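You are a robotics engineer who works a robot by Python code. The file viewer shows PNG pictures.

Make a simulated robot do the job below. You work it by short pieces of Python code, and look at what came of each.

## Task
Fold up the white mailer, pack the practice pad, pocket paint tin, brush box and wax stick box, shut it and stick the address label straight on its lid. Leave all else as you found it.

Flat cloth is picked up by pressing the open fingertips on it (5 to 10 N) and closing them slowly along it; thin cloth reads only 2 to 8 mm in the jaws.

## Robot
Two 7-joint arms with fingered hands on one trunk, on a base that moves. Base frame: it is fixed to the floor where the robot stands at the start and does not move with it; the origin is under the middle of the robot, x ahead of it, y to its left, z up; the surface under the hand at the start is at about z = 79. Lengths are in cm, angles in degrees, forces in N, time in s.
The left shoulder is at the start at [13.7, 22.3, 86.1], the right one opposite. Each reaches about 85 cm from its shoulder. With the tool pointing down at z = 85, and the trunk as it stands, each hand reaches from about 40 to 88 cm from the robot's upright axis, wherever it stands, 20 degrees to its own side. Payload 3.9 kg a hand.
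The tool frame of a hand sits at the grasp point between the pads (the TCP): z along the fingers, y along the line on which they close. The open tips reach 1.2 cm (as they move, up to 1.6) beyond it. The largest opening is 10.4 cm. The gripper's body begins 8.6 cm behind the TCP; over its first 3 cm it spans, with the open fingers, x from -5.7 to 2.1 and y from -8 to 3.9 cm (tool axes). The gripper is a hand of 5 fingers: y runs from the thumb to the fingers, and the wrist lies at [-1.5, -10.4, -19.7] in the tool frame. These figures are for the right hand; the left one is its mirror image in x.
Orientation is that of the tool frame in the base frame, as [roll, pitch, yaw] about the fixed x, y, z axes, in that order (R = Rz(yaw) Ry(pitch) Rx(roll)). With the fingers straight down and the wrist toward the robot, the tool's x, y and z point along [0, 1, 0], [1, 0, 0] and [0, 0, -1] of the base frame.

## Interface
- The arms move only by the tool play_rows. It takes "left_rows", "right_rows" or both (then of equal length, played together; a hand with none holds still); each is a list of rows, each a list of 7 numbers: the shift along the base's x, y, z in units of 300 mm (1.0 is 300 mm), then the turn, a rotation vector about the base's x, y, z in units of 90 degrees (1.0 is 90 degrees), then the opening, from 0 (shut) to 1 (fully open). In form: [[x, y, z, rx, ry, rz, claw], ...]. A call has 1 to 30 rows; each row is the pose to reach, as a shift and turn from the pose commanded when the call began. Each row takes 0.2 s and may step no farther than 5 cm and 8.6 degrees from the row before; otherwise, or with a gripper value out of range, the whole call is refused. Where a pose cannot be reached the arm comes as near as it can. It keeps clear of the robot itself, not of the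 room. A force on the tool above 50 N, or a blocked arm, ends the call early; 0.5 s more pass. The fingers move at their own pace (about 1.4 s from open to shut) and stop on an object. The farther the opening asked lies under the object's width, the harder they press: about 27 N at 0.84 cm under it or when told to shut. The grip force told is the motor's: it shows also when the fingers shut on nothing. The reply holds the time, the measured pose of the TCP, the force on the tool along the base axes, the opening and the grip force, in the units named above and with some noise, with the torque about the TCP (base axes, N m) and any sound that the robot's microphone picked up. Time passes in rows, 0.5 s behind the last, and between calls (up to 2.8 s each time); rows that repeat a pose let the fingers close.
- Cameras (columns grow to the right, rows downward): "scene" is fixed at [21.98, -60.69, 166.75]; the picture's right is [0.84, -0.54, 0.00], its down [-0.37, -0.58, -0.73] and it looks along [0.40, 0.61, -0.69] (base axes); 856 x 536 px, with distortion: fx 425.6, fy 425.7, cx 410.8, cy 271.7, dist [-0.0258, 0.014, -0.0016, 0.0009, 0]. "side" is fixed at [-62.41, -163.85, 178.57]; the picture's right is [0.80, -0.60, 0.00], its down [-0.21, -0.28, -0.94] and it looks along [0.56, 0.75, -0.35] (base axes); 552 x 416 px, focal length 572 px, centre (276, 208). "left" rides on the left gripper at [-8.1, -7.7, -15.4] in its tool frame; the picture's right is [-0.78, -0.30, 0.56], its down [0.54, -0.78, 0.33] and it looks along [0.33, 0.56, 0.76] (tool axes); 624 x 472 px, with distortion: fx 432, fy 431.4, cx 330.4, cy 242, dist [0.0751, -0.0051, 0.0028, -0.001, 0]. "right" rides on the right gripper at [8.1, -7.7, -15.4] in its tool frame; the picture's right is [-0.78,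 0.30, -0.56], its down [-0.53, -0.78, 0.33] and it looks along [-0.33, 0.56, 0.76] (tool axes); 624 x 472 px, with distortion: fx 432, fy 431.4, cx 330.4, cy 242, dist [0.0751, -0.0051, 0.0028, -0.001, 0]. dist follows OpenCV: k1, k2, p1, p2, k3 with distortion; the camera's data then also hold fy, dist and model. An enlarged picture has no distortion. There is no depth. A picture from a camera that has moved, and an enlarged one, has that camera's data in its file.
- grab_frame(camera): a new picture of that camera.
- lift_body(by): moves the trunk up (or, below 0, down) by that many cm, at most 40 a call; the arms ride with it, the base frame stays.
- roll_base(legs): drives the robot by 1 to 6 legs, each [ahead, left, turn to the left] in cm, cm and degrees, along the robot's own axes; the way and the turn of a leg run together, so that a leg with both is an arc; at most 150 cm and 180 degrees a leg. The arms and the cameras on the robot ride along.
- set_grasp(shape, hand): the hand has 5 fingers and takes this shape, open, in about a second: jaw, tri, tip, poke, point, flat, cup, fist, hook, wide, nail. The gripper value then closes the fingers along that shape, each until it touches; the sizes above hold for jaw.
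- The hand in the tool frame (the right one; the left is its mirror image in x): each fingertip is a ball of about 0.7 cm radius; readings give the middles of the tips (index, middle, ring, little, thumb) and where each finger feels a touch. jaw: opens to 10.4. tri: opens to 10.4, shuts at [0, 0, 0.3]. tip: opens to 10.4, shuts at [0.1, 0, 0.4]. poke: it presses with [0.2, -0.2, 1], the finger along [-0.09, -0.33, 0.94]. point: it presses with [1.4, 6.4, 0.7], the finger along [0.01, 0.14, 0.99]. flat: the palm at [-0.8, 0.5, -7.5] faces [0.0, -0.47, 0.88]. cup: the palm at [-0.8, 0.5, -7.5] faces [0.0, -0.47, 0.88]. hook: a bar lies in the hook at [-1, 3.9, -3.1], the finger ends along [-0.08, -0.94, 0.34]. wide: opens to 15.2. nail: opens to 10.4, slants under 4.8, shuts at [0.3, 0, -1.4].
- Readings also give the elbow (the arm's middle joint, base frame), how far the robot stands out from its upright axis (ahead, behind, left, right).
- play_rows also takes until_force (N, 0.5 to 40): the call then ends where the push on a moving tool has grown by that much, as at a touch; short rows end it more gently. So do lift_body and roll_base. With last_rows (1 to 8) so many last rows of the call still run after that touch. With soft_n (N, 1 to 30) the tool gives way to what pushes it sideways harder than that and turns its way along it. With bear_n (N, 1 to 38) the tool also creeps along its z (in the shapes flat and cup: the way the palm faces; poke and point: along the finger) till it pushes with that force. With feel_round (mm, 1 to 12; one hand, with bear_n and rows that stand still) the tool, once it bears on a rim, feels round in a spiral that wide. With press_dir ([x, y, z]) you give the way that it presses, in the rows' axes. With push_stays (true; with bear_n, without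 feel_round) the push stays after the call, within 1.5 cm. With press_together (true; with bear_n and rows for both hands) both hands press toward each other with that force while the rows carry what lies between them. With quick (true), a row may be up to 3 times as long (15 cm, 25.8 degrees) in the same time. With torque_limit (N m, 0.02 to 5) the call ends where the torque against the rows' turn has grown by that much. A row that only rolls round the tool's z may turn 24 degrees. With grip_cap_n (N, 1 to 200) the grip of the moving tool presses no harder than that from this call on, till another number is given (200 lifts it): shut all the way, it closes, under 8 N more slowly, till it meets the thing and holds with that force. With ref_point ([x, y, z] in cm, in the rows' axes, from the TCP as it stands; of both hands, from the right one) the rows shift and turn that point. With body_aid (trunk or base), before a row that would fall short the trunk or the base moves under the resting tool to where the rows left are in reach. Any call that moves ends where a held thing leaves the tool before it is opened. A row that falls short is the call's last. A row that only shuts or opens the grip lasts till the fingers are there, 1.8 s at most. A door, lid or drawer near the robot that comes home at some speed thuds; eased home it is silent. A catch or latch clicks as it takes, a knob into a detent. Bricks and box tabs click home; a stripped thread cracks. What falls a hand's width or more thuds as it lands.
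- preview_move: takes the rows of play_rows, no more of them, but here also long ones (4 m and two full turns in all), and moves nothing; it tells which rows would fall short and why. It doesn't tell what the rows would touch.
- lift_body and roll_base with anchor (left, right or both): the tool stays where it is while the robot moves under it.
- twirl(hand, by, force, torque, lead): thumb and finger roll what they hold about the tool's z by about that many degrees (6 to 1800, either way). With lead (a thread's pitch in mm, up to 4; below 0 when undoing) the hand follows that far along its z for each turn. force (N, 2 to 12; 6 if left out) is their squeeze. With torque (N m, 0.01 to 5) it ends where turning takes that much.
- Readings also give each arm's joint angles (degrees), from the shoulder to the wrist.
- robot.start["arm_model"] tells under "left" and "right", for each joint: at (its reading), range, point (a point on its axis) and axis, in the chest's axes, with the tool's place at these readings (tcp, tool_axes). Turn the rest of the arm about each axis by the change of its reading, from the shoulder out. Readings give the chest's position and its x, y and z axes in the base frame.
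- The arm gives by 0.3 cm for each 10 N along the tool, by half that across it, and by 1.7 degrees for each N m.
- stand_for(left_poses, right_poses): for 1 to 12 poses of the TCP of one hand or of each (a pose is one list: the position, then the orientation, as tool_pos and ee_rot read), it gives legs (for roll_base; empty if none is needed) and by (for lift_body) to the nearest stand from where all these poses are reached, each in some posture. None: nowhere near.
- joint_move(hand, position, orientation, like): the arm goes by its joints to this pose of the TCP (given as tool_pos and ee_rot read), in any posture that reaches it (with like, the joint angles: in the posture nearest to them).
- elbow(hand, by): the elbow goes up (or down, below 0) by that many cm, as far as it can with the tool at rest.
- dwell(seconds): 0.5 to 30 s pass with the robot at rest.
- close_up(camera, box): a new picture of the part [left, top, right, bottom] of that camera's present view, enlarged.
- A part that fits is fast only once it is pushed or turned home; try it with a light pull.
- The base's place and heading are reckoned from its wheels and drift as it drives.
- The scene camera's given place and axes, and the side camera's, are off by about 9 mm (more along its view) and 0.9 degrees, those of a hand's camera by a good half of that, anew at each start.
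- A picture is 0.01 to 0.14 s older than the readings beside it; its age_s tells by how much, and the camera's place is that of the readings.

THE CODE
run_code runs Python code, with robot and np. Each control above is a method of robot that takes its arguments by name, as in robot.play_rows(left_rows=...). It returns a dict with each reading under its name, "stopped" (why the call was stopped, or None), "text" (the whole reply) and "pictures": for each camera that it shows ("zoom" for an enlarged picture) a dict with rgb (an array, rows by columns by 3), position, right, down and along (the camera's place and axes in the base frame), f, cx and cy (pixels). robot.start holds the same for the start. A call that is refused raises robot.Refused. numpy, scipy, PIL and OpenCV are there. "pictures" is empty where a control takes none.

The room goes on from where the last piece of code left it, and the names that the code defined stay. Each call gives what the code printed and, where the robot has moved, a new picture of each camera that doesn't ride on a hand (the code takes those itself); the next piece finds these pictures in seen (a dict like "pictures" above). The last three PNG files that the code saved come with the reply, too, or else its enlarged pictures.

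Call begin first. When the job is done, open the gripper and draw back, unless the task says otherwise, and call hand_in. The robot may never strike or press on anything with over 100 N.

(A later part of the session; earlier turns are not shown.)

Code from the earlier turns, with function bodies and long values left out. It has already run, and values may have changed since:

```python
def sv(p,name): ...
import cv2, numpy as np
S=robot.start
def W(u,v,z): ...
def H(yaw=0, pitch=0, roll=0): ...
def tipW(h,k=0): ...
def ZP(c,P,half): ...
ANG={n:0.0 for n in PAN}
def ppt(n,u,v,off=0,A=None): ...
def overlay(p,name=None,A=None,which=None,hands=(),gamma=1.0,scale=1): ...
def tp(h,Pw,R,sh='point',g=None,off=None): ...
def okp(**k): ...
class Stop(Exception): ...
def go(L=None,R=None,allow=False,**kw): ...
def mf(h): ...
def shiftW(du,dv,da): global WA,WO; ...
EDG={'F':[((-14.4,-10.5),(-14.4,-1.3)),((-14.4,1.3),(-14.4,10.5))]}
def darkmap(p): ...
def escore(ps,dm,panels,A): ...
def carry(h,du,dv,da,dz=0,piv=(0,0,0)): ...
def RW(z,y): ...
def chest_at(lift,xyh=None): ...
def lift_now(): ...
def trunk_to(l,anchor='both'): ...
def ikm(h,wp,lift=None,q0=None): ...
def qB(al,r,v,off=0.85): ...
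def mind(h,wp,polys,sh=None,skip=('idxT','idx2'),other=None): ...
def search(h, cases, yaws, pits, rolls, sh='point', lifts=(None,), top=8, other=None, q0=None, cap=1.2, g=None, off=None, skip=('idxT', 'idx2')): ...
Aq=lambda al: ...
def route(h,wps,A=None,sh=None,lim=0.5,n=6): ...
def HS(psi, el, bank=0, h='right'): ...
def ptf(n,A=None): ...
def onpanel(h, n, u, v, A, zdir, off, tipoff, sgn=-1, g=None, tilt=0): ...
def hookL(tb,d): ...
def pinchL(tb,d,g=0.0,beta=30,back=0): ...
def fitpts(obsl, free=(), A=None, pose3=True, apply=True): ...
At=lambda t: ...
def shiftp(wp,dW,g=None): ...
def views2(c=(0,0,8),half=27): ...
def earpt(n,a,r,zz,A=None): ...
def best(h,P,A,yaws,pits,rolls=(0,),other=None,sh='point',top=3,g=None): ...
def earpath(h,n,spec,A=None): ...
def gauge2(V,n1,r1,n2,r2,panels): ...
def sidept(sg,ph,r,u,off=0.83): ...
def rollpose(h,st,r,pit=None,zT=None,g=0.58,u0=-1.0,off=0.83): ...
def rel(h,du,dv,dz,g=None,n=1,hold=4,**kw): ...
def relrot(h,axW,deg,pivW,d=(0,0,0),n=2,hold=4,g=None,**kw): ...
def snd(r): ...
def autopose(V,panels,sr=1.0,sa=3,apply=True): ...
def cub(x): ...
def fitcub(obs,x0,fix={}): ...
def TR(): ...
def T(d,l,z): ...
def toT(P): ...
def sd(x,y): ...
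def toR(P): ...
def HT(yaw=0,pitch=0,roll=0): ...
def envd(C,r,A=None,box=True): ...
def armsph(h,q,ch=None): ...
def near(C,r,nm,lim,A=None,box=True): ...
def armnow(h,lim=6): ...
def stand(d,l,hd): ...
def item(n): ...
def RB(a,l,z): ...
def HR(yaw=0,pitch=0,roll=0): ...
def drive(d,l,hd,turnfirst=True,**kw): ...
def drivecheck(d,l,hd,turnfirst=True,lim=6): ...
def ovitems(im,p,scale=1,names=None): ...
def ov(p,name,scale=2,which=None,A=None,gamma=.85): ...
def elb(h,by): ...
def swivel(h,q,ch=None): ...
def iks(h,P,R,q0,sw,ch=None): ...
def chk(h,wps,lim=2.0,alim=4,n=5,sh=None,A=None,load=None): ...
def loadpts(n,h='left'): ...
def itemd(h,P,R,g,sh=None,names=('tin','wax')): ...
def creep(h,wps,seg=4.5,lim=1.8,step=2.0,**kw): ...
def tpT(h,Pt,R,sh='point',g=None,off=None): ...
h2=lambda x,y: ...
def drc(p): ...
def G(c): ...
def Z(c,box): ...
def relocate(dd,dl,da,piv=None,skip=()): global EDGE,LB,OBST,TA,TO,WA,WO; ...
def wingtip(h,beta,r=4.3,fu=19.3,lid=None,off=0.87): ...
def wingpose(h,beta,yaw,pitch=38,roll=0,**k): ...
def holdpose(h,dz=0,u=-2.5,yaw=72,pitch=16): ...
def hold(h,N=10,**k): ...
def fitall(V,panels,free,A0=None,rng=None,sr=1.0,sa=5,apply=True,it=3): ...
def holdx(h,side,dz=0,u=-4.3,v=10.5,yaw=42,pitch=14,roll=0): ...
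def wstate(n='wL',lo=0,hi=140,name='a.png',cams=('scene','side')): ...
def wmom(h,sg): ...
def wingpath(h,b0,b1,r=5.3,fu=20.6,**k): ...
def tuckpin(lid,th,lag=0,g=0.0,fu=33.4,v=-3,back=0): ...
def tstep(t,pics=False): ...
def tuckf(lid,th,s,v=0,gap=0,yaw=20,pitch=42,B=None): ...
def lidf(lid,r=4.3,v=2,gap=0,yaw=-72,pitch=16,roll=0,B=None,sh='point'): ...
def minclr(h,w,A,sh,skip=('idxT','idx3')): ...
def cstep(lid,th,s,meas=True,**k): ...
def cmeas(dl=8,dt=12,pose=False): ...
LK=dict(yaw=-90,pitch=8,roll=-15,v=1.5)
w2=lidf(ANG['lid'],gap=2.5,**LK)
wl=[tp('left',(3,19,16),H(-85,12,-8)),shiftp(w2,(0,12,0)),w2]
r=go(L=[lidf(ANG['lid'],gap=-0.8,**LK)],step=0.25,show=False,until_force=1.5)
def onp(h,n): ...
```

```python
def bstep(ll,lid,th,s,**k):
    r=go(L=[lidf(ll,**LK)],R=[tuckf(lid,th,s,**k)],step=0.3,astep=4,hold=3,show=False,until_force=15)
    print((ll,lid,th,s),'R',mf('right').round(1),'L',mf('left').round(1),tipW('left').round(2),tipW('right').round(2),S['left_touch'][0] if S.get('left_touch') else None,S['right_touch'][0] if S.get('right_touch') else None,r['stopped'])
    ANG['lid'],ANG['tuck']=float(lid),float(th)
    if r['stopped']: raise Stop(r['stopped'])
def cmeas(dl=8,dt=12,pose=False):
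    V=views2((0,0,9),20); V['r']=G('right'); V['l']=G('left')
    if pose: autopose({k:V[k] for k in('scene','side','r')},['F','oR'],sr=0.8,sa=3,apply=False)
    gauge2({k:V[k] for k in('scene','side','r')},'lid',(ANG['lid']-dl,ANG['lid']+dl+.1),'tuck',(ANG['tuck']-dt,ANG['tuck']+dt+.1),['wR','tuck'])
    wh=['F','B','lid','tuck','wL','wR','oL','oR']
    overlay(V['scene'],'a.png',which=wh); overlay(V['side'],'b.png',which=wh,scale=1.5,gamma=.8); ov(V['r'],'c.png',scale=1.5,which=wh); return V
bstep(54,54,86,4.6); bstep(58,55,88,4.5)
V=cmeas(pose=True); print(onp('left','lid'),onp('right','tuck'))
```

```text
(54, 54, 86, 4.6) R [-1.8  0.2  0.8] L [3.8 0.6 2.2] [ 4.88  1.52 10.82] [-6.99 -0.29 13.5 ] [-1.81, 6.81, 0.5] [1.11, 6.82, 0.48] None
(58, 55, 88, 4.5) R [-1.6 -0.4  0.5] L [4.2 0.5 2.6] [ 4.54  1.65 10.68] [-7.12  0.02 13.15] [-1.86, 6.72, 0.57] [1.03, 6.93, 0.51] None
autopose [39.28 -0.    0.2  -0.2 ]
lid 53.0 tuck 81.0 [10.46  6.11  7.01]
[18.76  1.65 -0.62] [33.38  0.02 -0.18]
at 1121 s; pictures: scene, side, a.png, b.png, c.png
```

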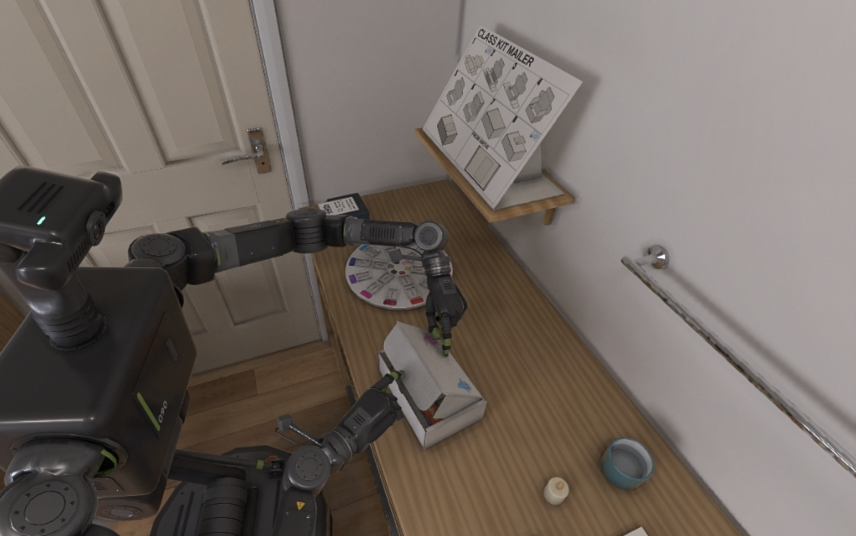

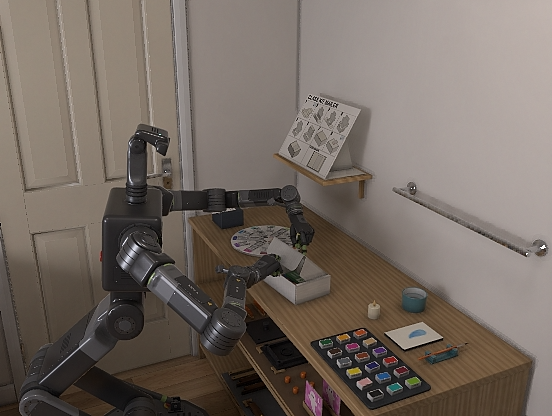

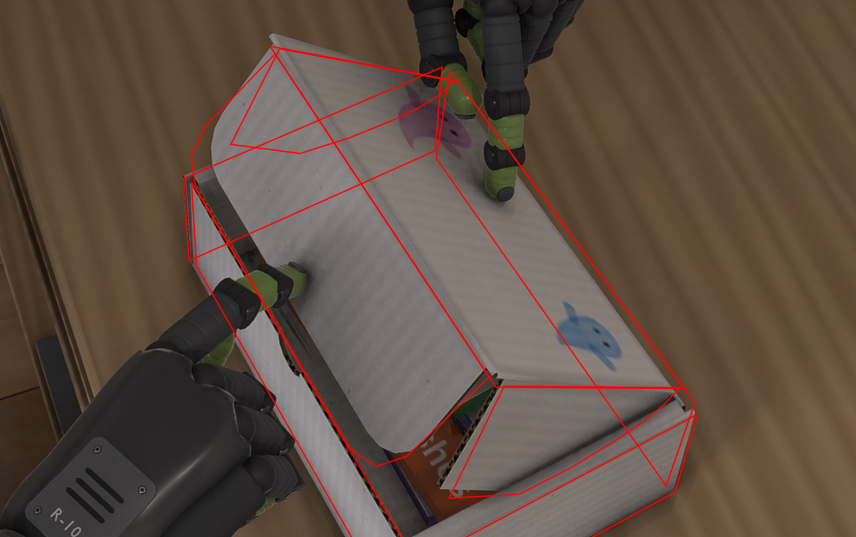

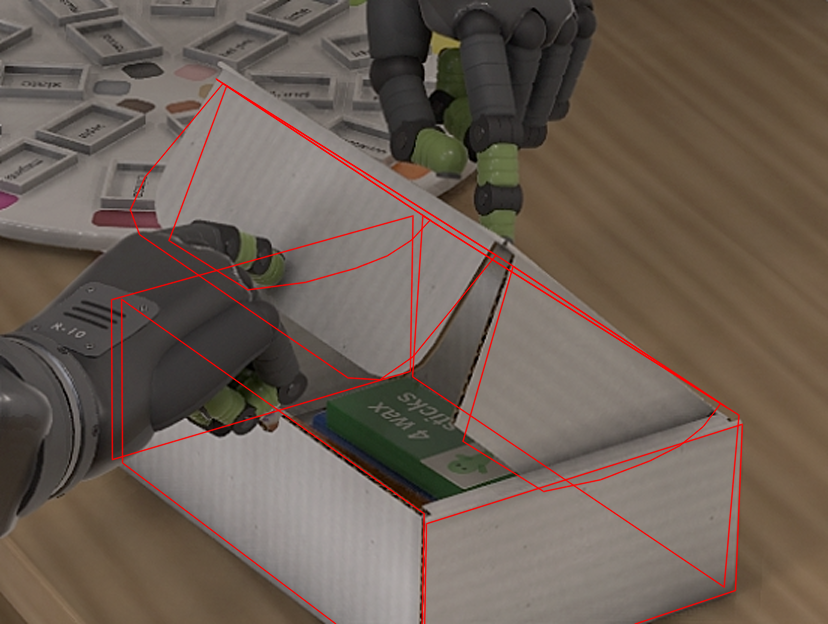

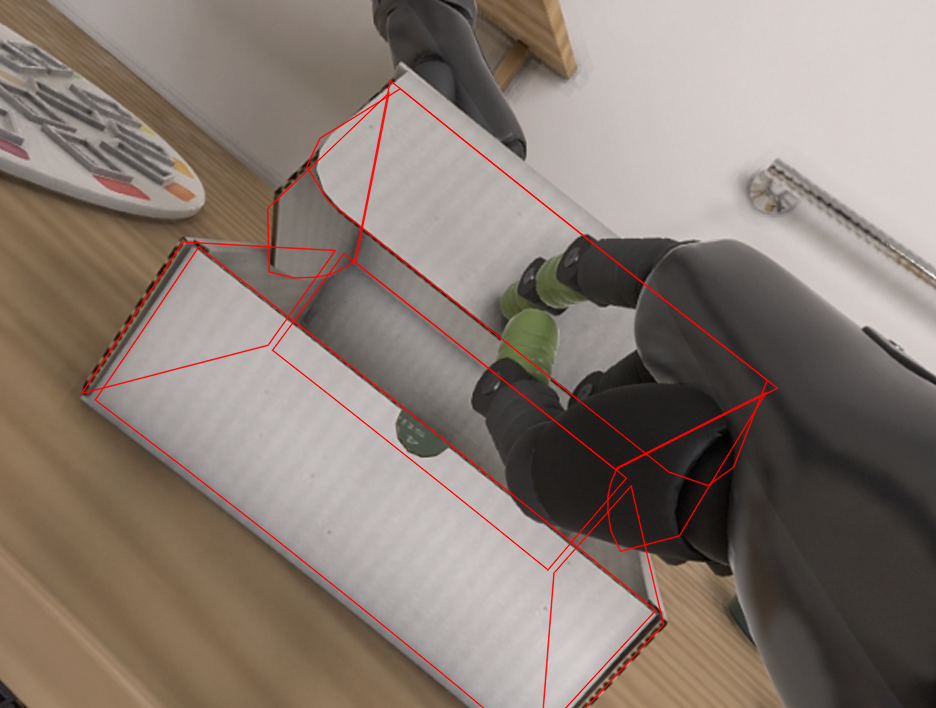

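```python
print(EDG.keys()); print(EDG['tuck'],EDG['wR'])
def gauge3(V,Br=(86,94),el=(-8,4),dt=(-10,14),panels=('wR','wL','tuck'),top=4):
    ps=list(V.values()); dm=[darkmap(p) for p in ps]; e0=ANG['B']+ANG['lid']; t0=e0+ANG['tuck']; res=[]
    for B in np.arange(Br[0],Br[1]+.1,1.):
        for e in e0+np.arange(el[0],el[1]+.1,1.):
            for t in t0+np.arange(dt[0],dt[1]+.1,1.5):
                res.append((round(float(escore(ps,dm,panels,{'B':B,'lid':e-B,'tuck':t-e}).sum()),1),B,e-B,t-e))
    res.sort(reverse=True); print([tuple(map(float,r)) for r in res[:top]]); ANG['B'],ANG['lid'],ANG['tuck']=map(float,res[0][1:])
gauge3(V)
wh=['F','B','lid','tuck','wL','wR','oL','oR']
overlay(V['scene'],'a.png',which=wh); ov(V['l'],'b.png',which=wh,scale=1.5); ov(V['r'],'c.png',scale=1.5,which=wh)
print(onp('left','lid'),onp('right','tuck'))
```

```text
dict_keys(['F', 'eFL', 'eBL', 'iL', 'oL', 'wL', 'eFR', 'eBR', 'iR', 'oR', 'wR', 'tuck', 'base'])
[((35.1, -7.2), (35.1, 7.2)), ((28.5, -9.25), (33.1, -9.25)), ((28.5, 9.25), (33.1, 9.25))] [((18.3, -14.6), (20.6, -16.1)), ((20.6, -16.1), (25.5, -16.1)), ((25.5, -16.1), (27.7, -9.7))]
[(32.2, 91.0, 45.0, 96.0), (31.4, 91.0, 45.0, 97.5), (31.3, 91.0, 45.0, 76.5), (31.0, 91.0, 45.0, 75.0)]
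[18.42  1.65 -0.66] [33.91  0.02 -0.81]
at 1121 s; pictures: a.png, b.png, c.png
```

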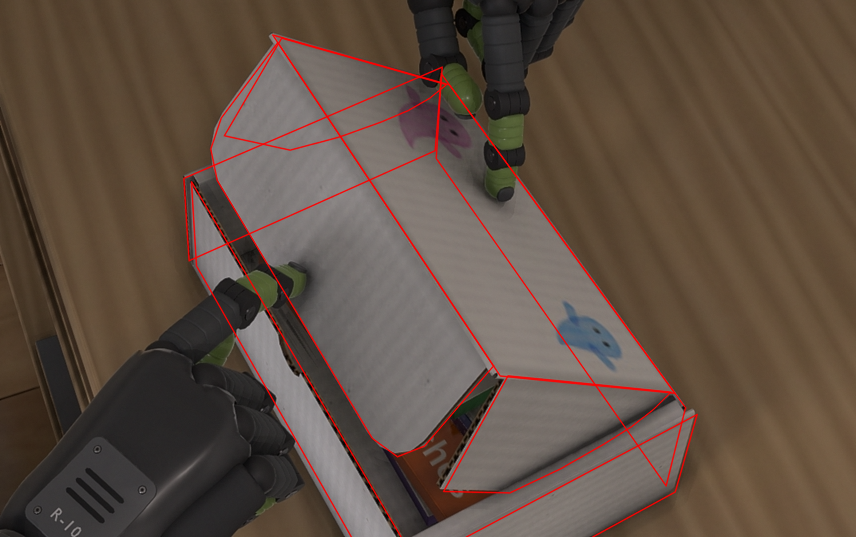

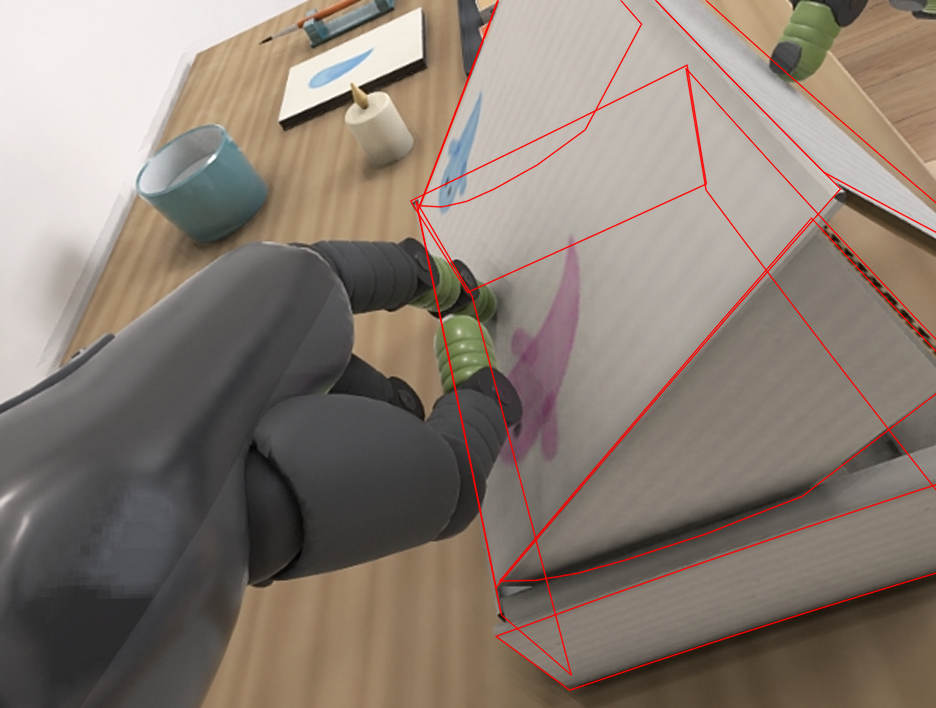

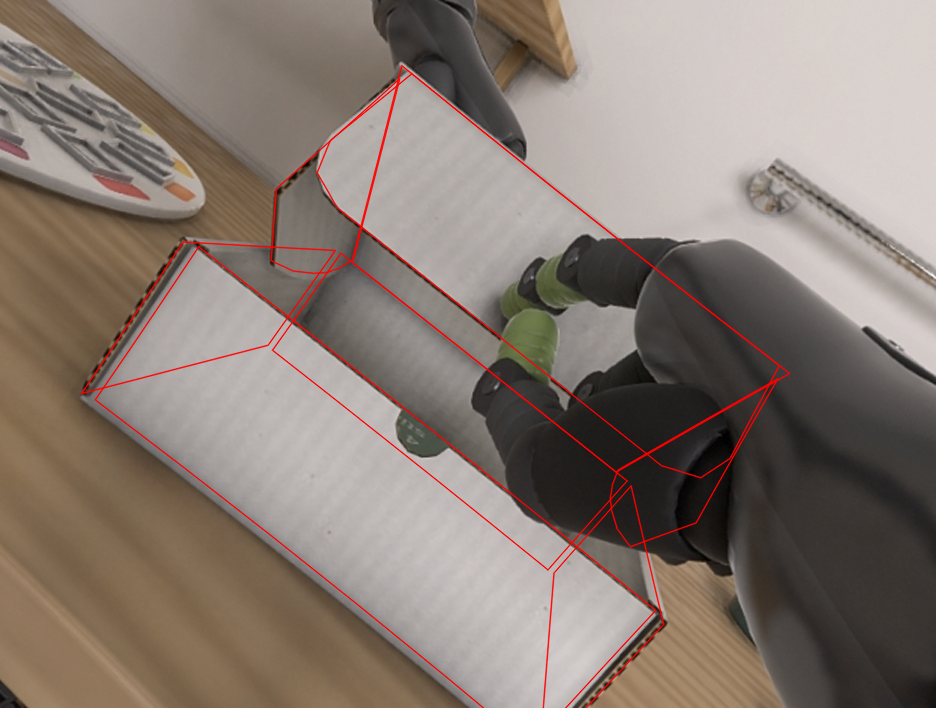

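```python
def estep(e,th,s,B=90,lg=-0.2,r=4.1):
    rr=go(L=[lidf(e-B,r=r,gap=lg,B=B,**LK)],R=[tuckf(e-B,th,s,B=B)],step=0.3,astep=4,hold=3,show=False,until_force=15)
    print((e,th,s,B),'R',mf('right').round(1),'L',mf('left').round(1),tipW('left').round(2),tipW('right').round(2),S['left_touch'][0] if S.get('left_touch') else None,S['right_touch'][0] if S.get('right_touch') else None,rr['stopped'])
    ANG['B'],ANG['lid'],ANG['tuck']=float(B),float(e-B),float(th)
    if rr['stopped']: raise Stop(rr['stopped'])
def emeas():
    V=views2((0,0,9),18); V['r']=G('right'); V['l']=G('left')
    autopose({k:V[k] for k in('scene','side','r')},['F','oR'],sr=0.6,sa=2.25,apply=False)
    gauge3(V,el=(-6,4),dt=(-6,9))
    overlay(V['scene'],'a.png',which=wh); ov(V['l'],'b.png',which=wh,scale=1.5); ov(V['r'],'c.png',scale=1.5,which=wh)
    print(onp('left','lid'),onp('right','tuck'),'tip',ppt('tuck',35.1,0).round(2)); return V
estep(140,96,5.1,B=90); estep(145,99,4.8,B=89.5)
V=emeas()
```

```text
(140, 96, 5.1, 90) R [-2.6 -0.   0.4] L [4.9 0.3 3. ] [ 4.35  1.69 10.67] [-6.95  0.01 12.52] [-1.85, 6.62, 0.48] [1.07, 7.08, 0.56] None
(145, 99, 4.8, 89.5) R [-2.8  0.1  0.3] L [3.4 0.7 3.9] [ 4.    1.41 10.28] [-6.95 -0.05 11.29] [-1.7, 6.6, 0.5] [0.98, 6.98, 0.48] None
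autopose [33.64 -0.05  0.3   0.2 ]
[(29.9, 92.0, 52.0, 95.5), (29.5, 93.0, 50.0, 96.5), (29.4, 94.0, 49.0, 98.0), (29.0, 93.0, 51.0, 97.0)]
[18.39  1.41 -0.64] [33.3  -0.05 -0.02] tip [-7.85  0.    9.73]
at 1124 s; pictures: scene, side, a.png, b.png, c.png
```

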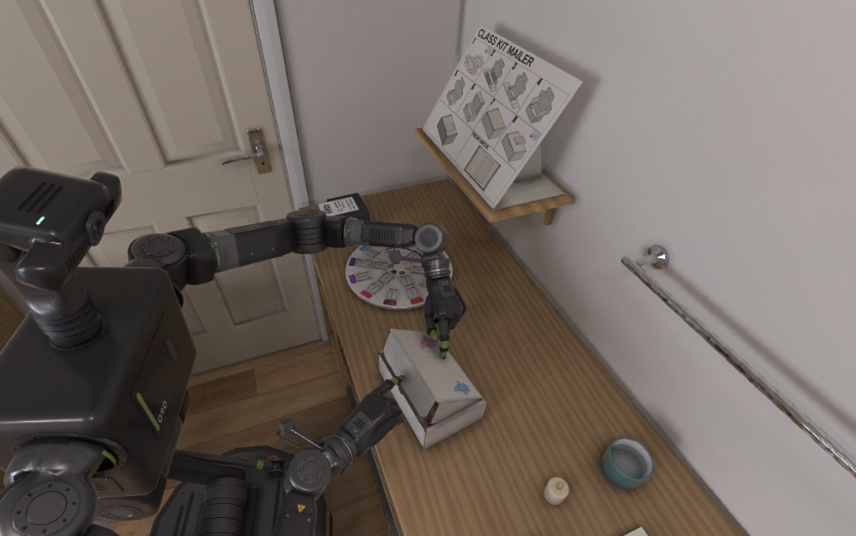

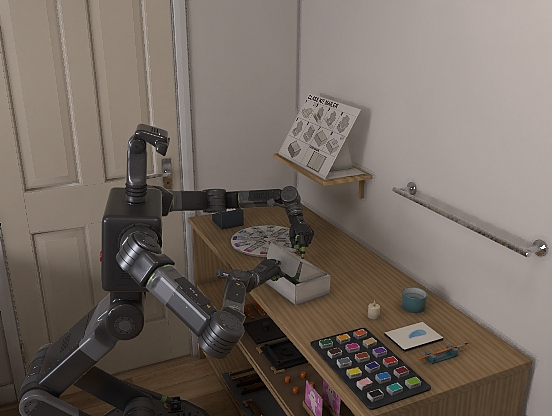

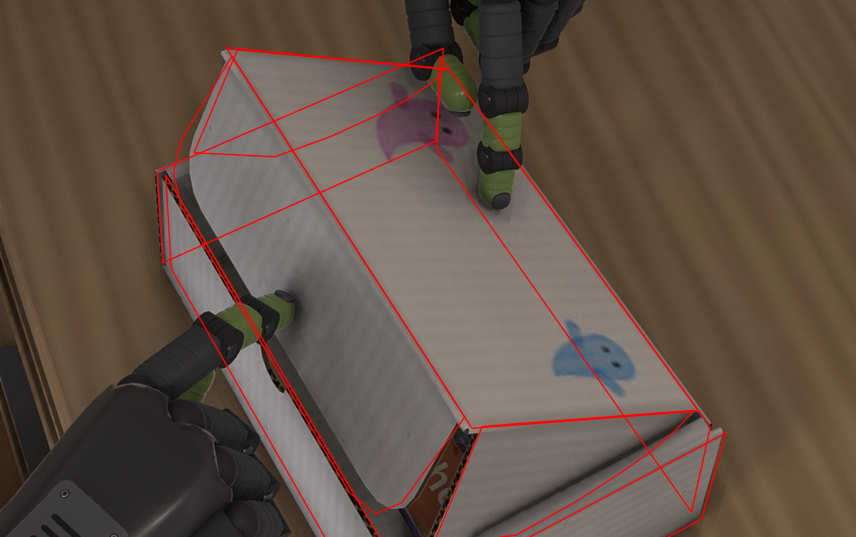

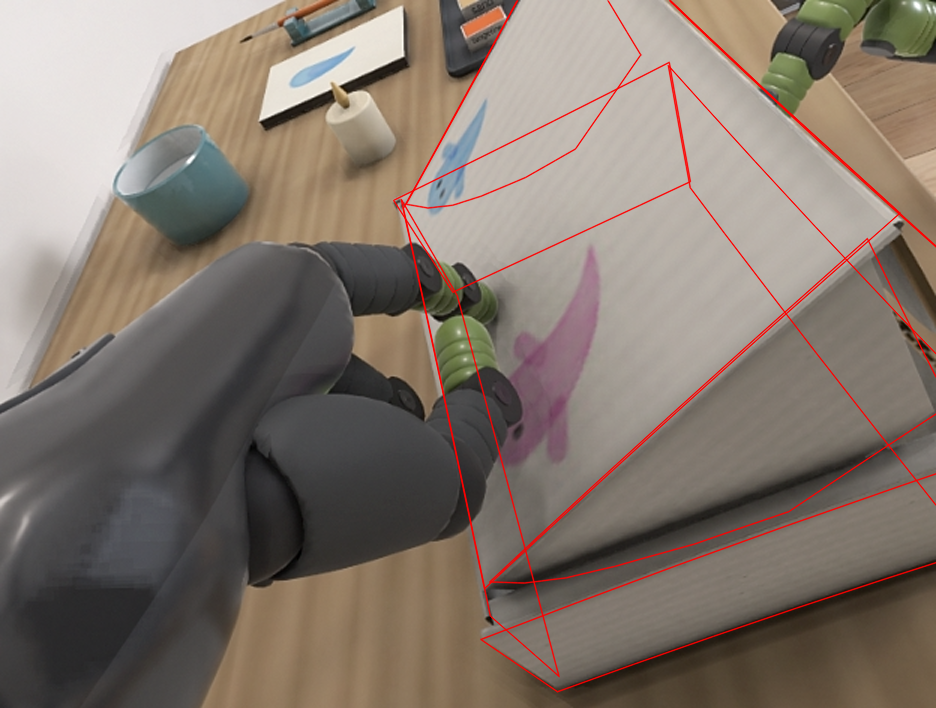

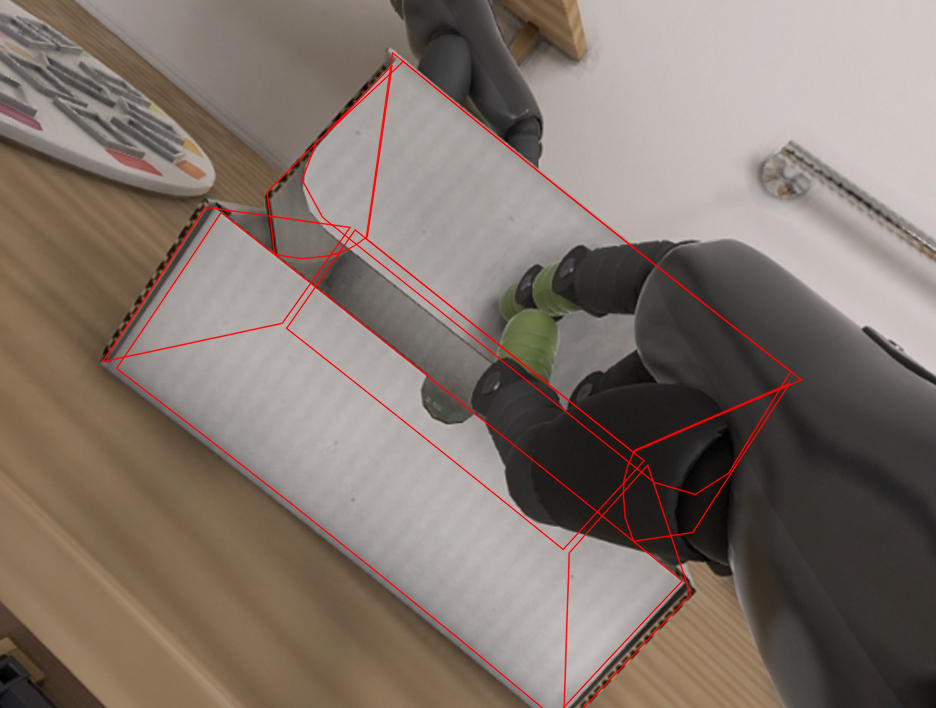

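```python
def tuckfromfinger():
    th=min(np.arange(80,125,.25),key=lambda t:abs((lambda Rp,tt:(Rp.T@(tipW('right')-tt))[2]-.12)(*ptf('tuck',{'tuck':t}))+0.8)); ANG['tuck']=float(th); return th
def gaugeB(V,Br=(85,94),el=(-5,5)):
    ps=list(V.values()); dm=[darkmap(p) for p in ps]; e0=ANG['B']+ANG['lid']; res=[]
    for B in np.arange(Br[0],Br[1]+.1,1.):
        for e in e0+np.arange(el[0],el[1]+.1,.5):
            res.append((round(float(escore(ps,dm,('wL','wR'),{'B':B,'lid':e-B}).sum()),1),B,e))
    res.sort(reverse=True); print([tuple(map(float,r)) for r in res[:4]]); ANG['B'],ANG['lid']=float(res[0][1]),float(res[0][2]-res[0][1])
def emeas():
    V=views2((0,0,8),18); V['r']=G('right'); V['l']=G('left')
    autopose({k:V[k] for k in('scene','side','r')},['F','oR'],sr=0.6,sa=2.25,apply=False)
    gaugeB(V); print('theta',tuckfromfinger())
    overlay(V['scene'],'a.png',which=wh); ov(V['l'],'b.png',which=wh,scale=1.5); ov(V['r'],'c.png',scale=1.5,which=wh)
    print(onp('left','lid'),onp('right','tuck'),'tip',ppt('tuck',35.1,0).round(2)); return V
shiftW(0,0.2,0)
for i in range(2):
    rel('left',0.22,0,-0.04,n=2,hold=3); print(mf('left').round(1),mf('right').round(1),tipW('left').round(2))
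V=emeas()
```

```text
[1.5 1.  4.8] [-1.9 -0.5  0.6] [ 4.    1.23 10.26]
[0.5 0.2 4.2] [-3.1 -0.4  0.5] [ 4.64  1.27 10.07]
autopose [35.77 -0.1   0.1   0.4 ]
[(31.7, 91.0, 143.5), (31.7, 91.0, 143.0), (31.0, 90.0, 144.0), (30.9, 90.0, 144.5)]
theta 99.0
[17.85  1.27 -0.74] [33.06 -0.24 -0.79] tip [-7.34  0.    9.66]
at 1127 s; pictures: scene, side, a.png, b.png, c.png
```

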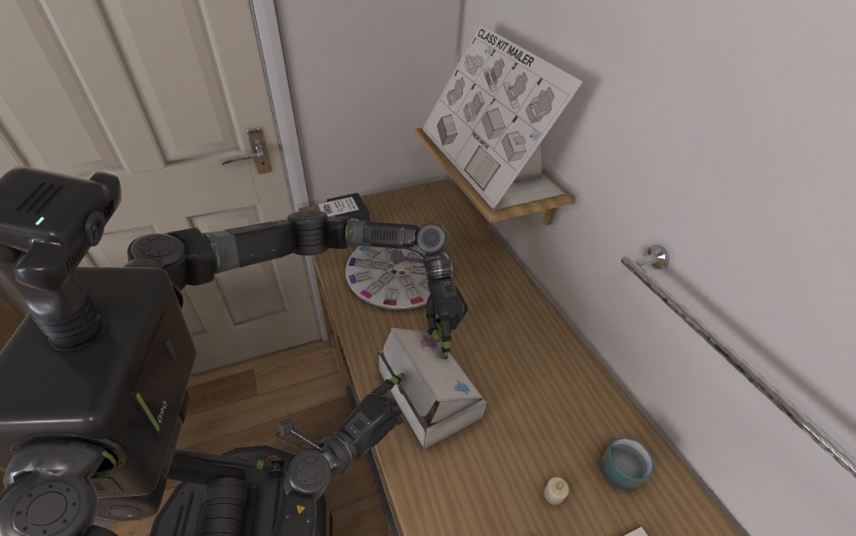

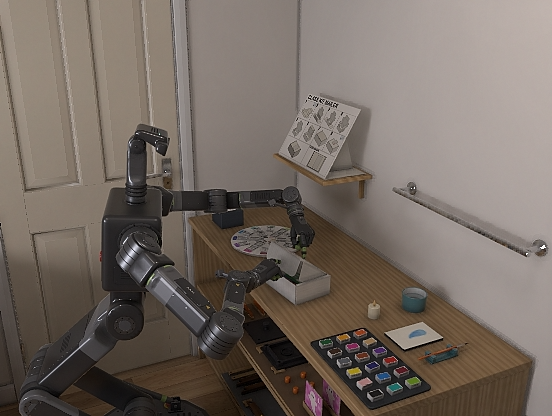

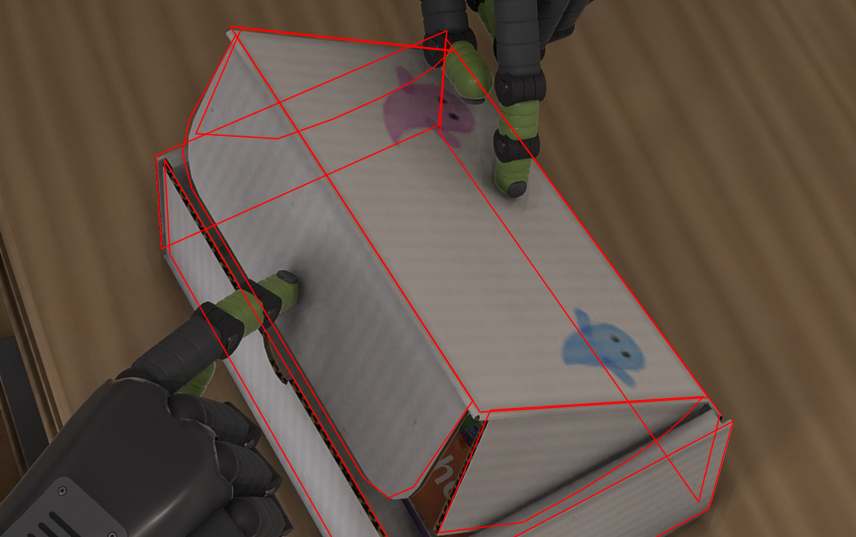

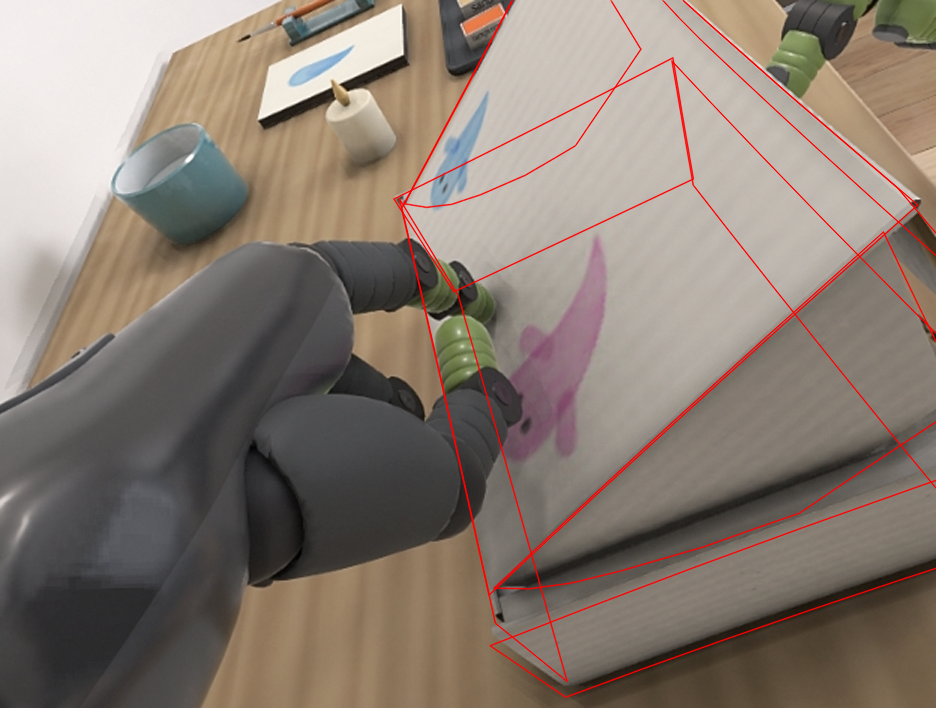

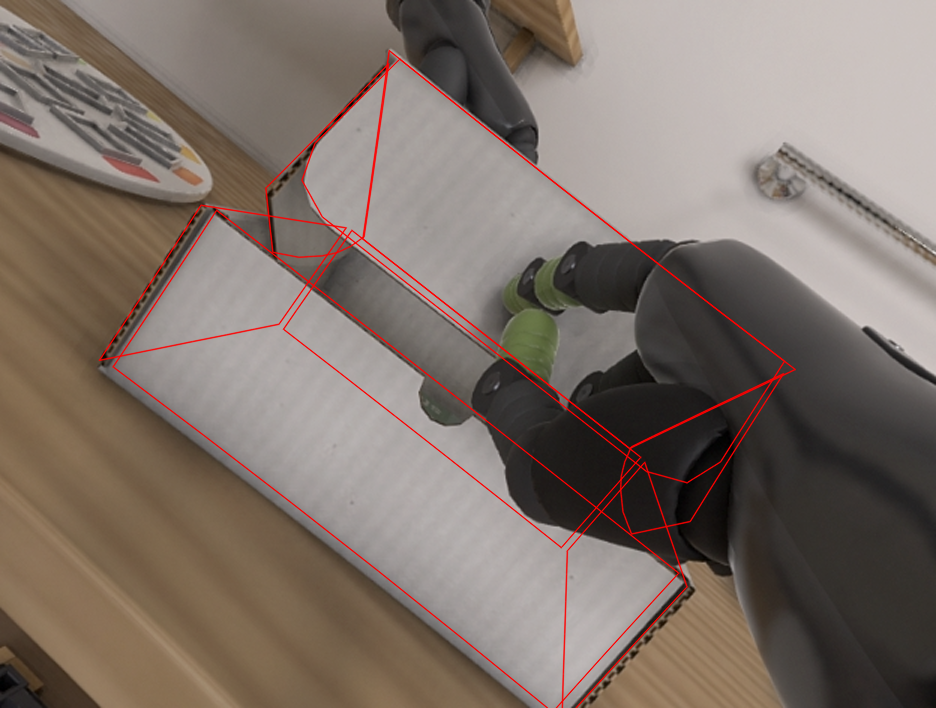

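```python
estep(149,103,4.7,B=90,lg=-0.15,r=3.5)
V=emeas()
p=ZP('scene',W(-7,-2,8),10); sv(p,'b.png')
```

```text
(149, 103, 4.7, 90) R [-2.9 -1.2  0.7] L [ 1.  -1.   2.8] [4.34 1.35 9.64] [-7.13  0.09 10.05] [-1.69, 6.47, 0.43] [1.12, 6.82, 0.49] None
autopose [44.43  0.    0.    0.  ]
[(21.6, 91.0, 149.5), (21.2, 91.0, 149.0), (21.2, 86.0, 151.5), (21.2, 86.0, 151.0)]
theta 104.25
[17.79  1.35 -0.58] [33.14  0.09 -0.81] tip [-6.91  0.    7.95]
at 1130 s; pictures: scene, side, a.png, c.png, b.png
```

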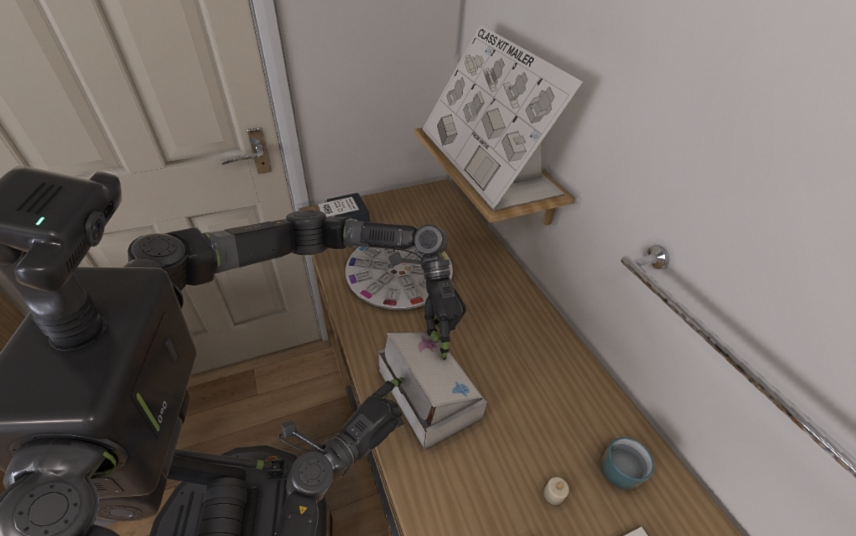

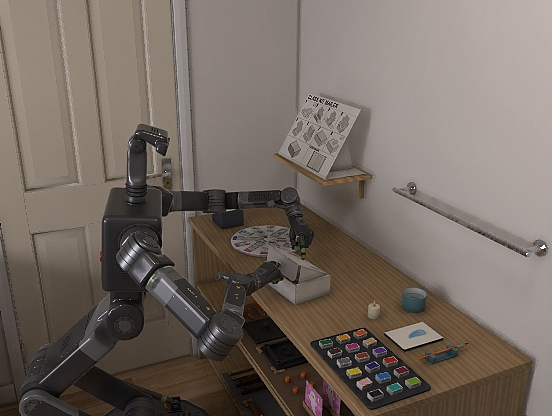

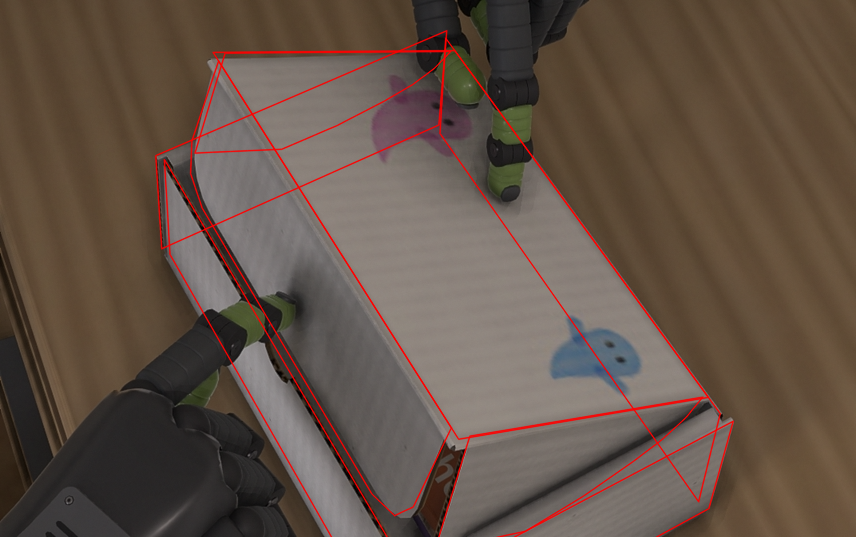

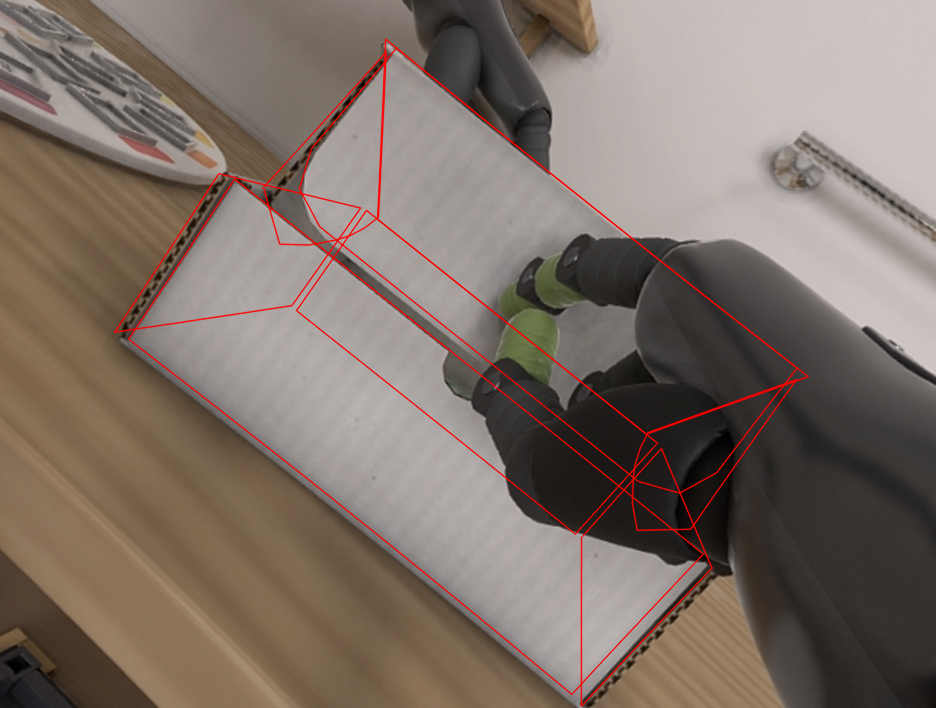

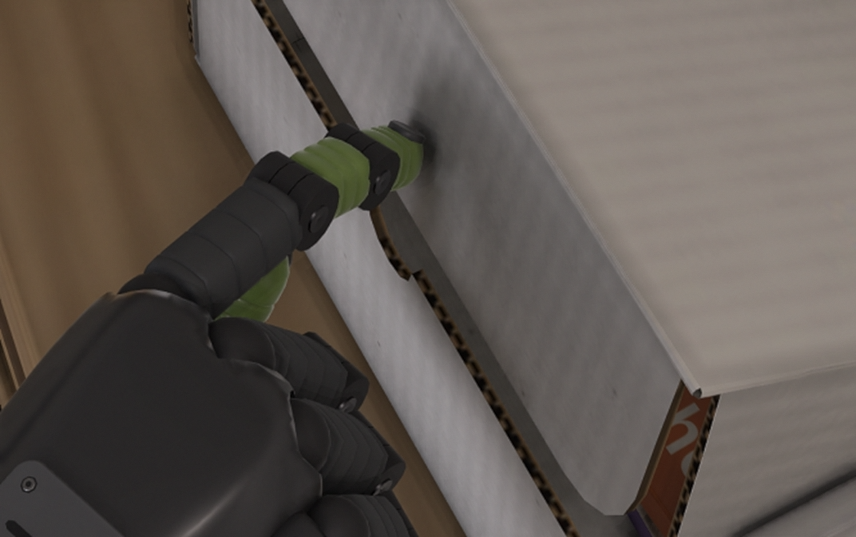

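```python
estep(152,103,4.7,B=90,lg=-0.15,r=3.5); estep(155,103,4.6,B=90,lg=-0.15,r=3.5); estep(158,102,4.4,B=90,lg=-0.15,r=3.5)
V=emeas()
p=ZP('scene',W(-7,-2,8),12); sv(p,'b.png')
```

```text
(152, 103, 4.7, 90) R [-2.3 -0.3  1.3] L [ 0.7 -1.7  2.7] [4.27 1.47 9.55] [-7.11  0.02  9.89] [-1.61, 6.38, 0.48] [0.98, 6.96, 0.45] None
(155, 103, 4.6, 90) R [-2.3 -0.3  1. ] L [0.7 0.  1.7] [4.28 1.59 9.42] [-7.25  0.09  8.72] [-1.39, 6.12, 0.66] [1.08, 6.94, 0.54] None
(158, 102, 4.4, 90) R [-1.7  0.2  1.1] L [ 1.  -0.2  1.3] [4.15 1.68 9.4 ] [-7.52  0.02  8.57] [-1.49, 6.24, 0.53] [1.03, 6.92, 0.53] None
autopose [53.17  0.1  -0.1  -0.2 ]
[(22.1, 89.0, 157.5), (22.0, 89.0, 158.0), (21.7, 89.0, 157.0), (21.7, 88.0, 158.5)]
theta 98.0
[18.    1.68 -0.66] [32.82  0.02 -0.8 ] tip [-7.32  0.    6.15]
at 1135 s; pictures: scene, side, a.png, c.png, b.png
```

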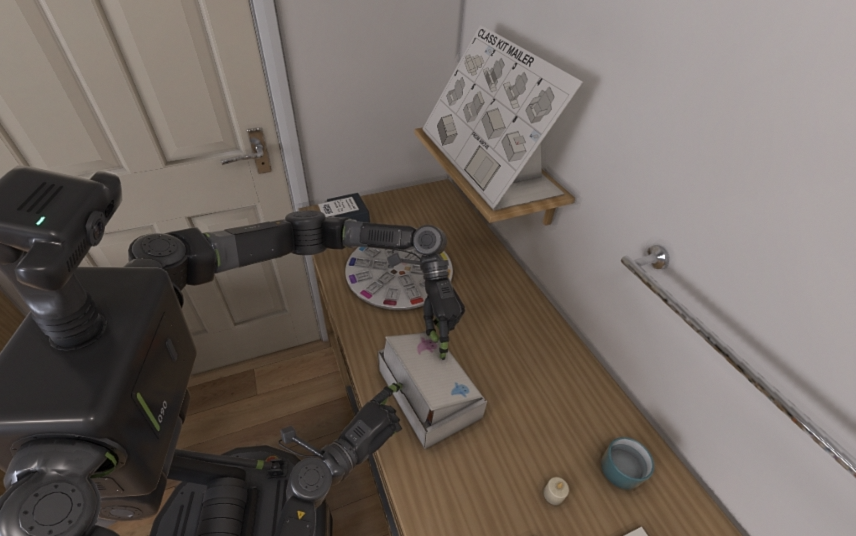

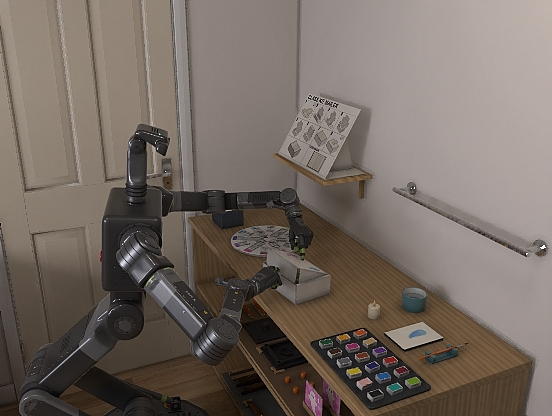

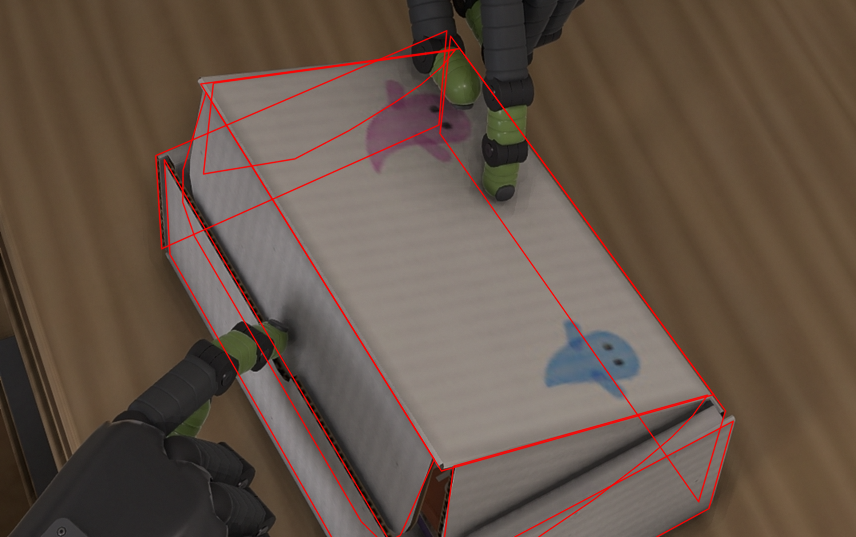

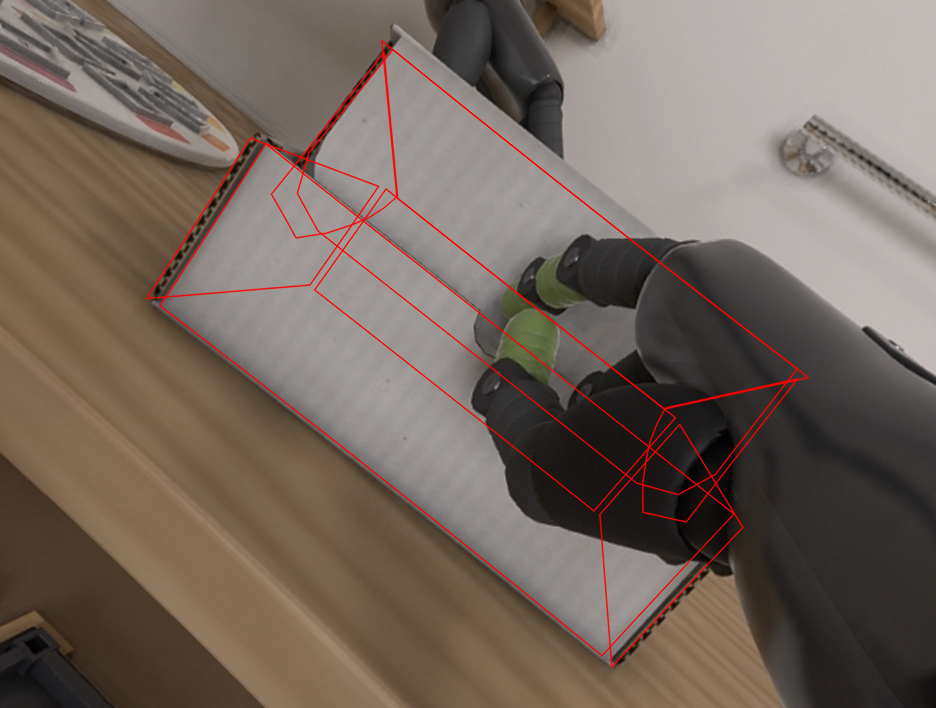

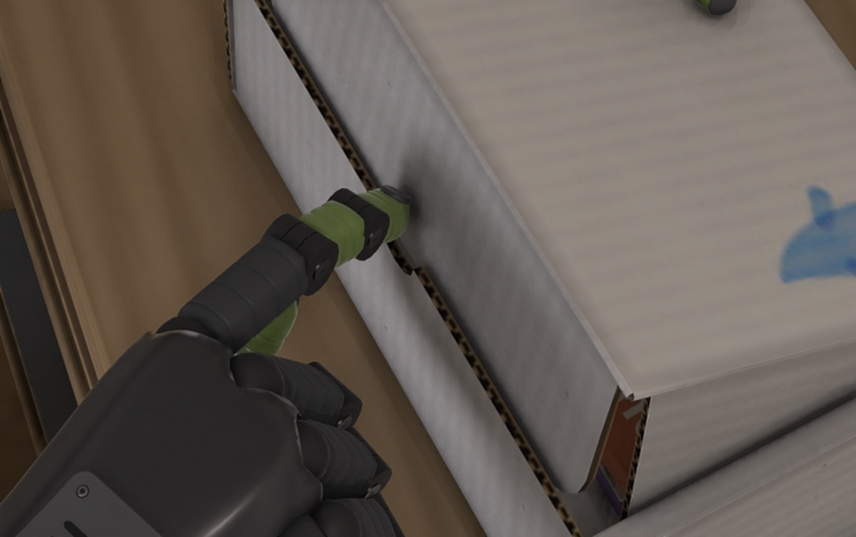

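```python
for i in range(2):
    rel('left',-0.06,0,-0.22,n=2,hold=3); print(mf('left').round(1),mf('right').round(1),tipW('left').round(2))
rel('right',-0.6,0,0.1,n=2,hold=3); print(mf('left').round(1),mf('right').round(1),tipW('right').round(2))
rel('right',-2,0,0.5,n=2,hold=3); print(mf('left').round(1),mf('right').round(1),tipW('right').round(2))
V=views2((0,0,8),18); V['r']=G('right'); V['l']=G('left'); ANG['lid']+=3; ANG['tuck']=100; gaugeB(V)
overlay(V['scene'],'a.png',which=wh); ov(V['r'],'c.png',scale=1.5,which=wh); sv(ZP('scene',W(-7,-2,8),12),'b.png')
```

```text
[1.7 0.8 3.6] [-2.   0.2  0.2] [4.31 1.6  9.33]
[2.5 1.8 6.2] [-2.6 -0.  -0.5] [4.35 1.61 9.32]
[2.1 0.8 5.8] [-0.1 -0.  -0.1] [-7.94 -0.05  8.58]
[2.1 0.4 6. ] [-0.3 -0.3  0.5] [-9.94 -0.1   9.02]
[(20.1, 88.0, 159.5), (20.1, 88.0, 159.0), (20.1, 88.0, 158.5), (20.0, 89.0, 158.5)]
at 1140 s; pictures: scene, side, a.png, c.png, b.png
```

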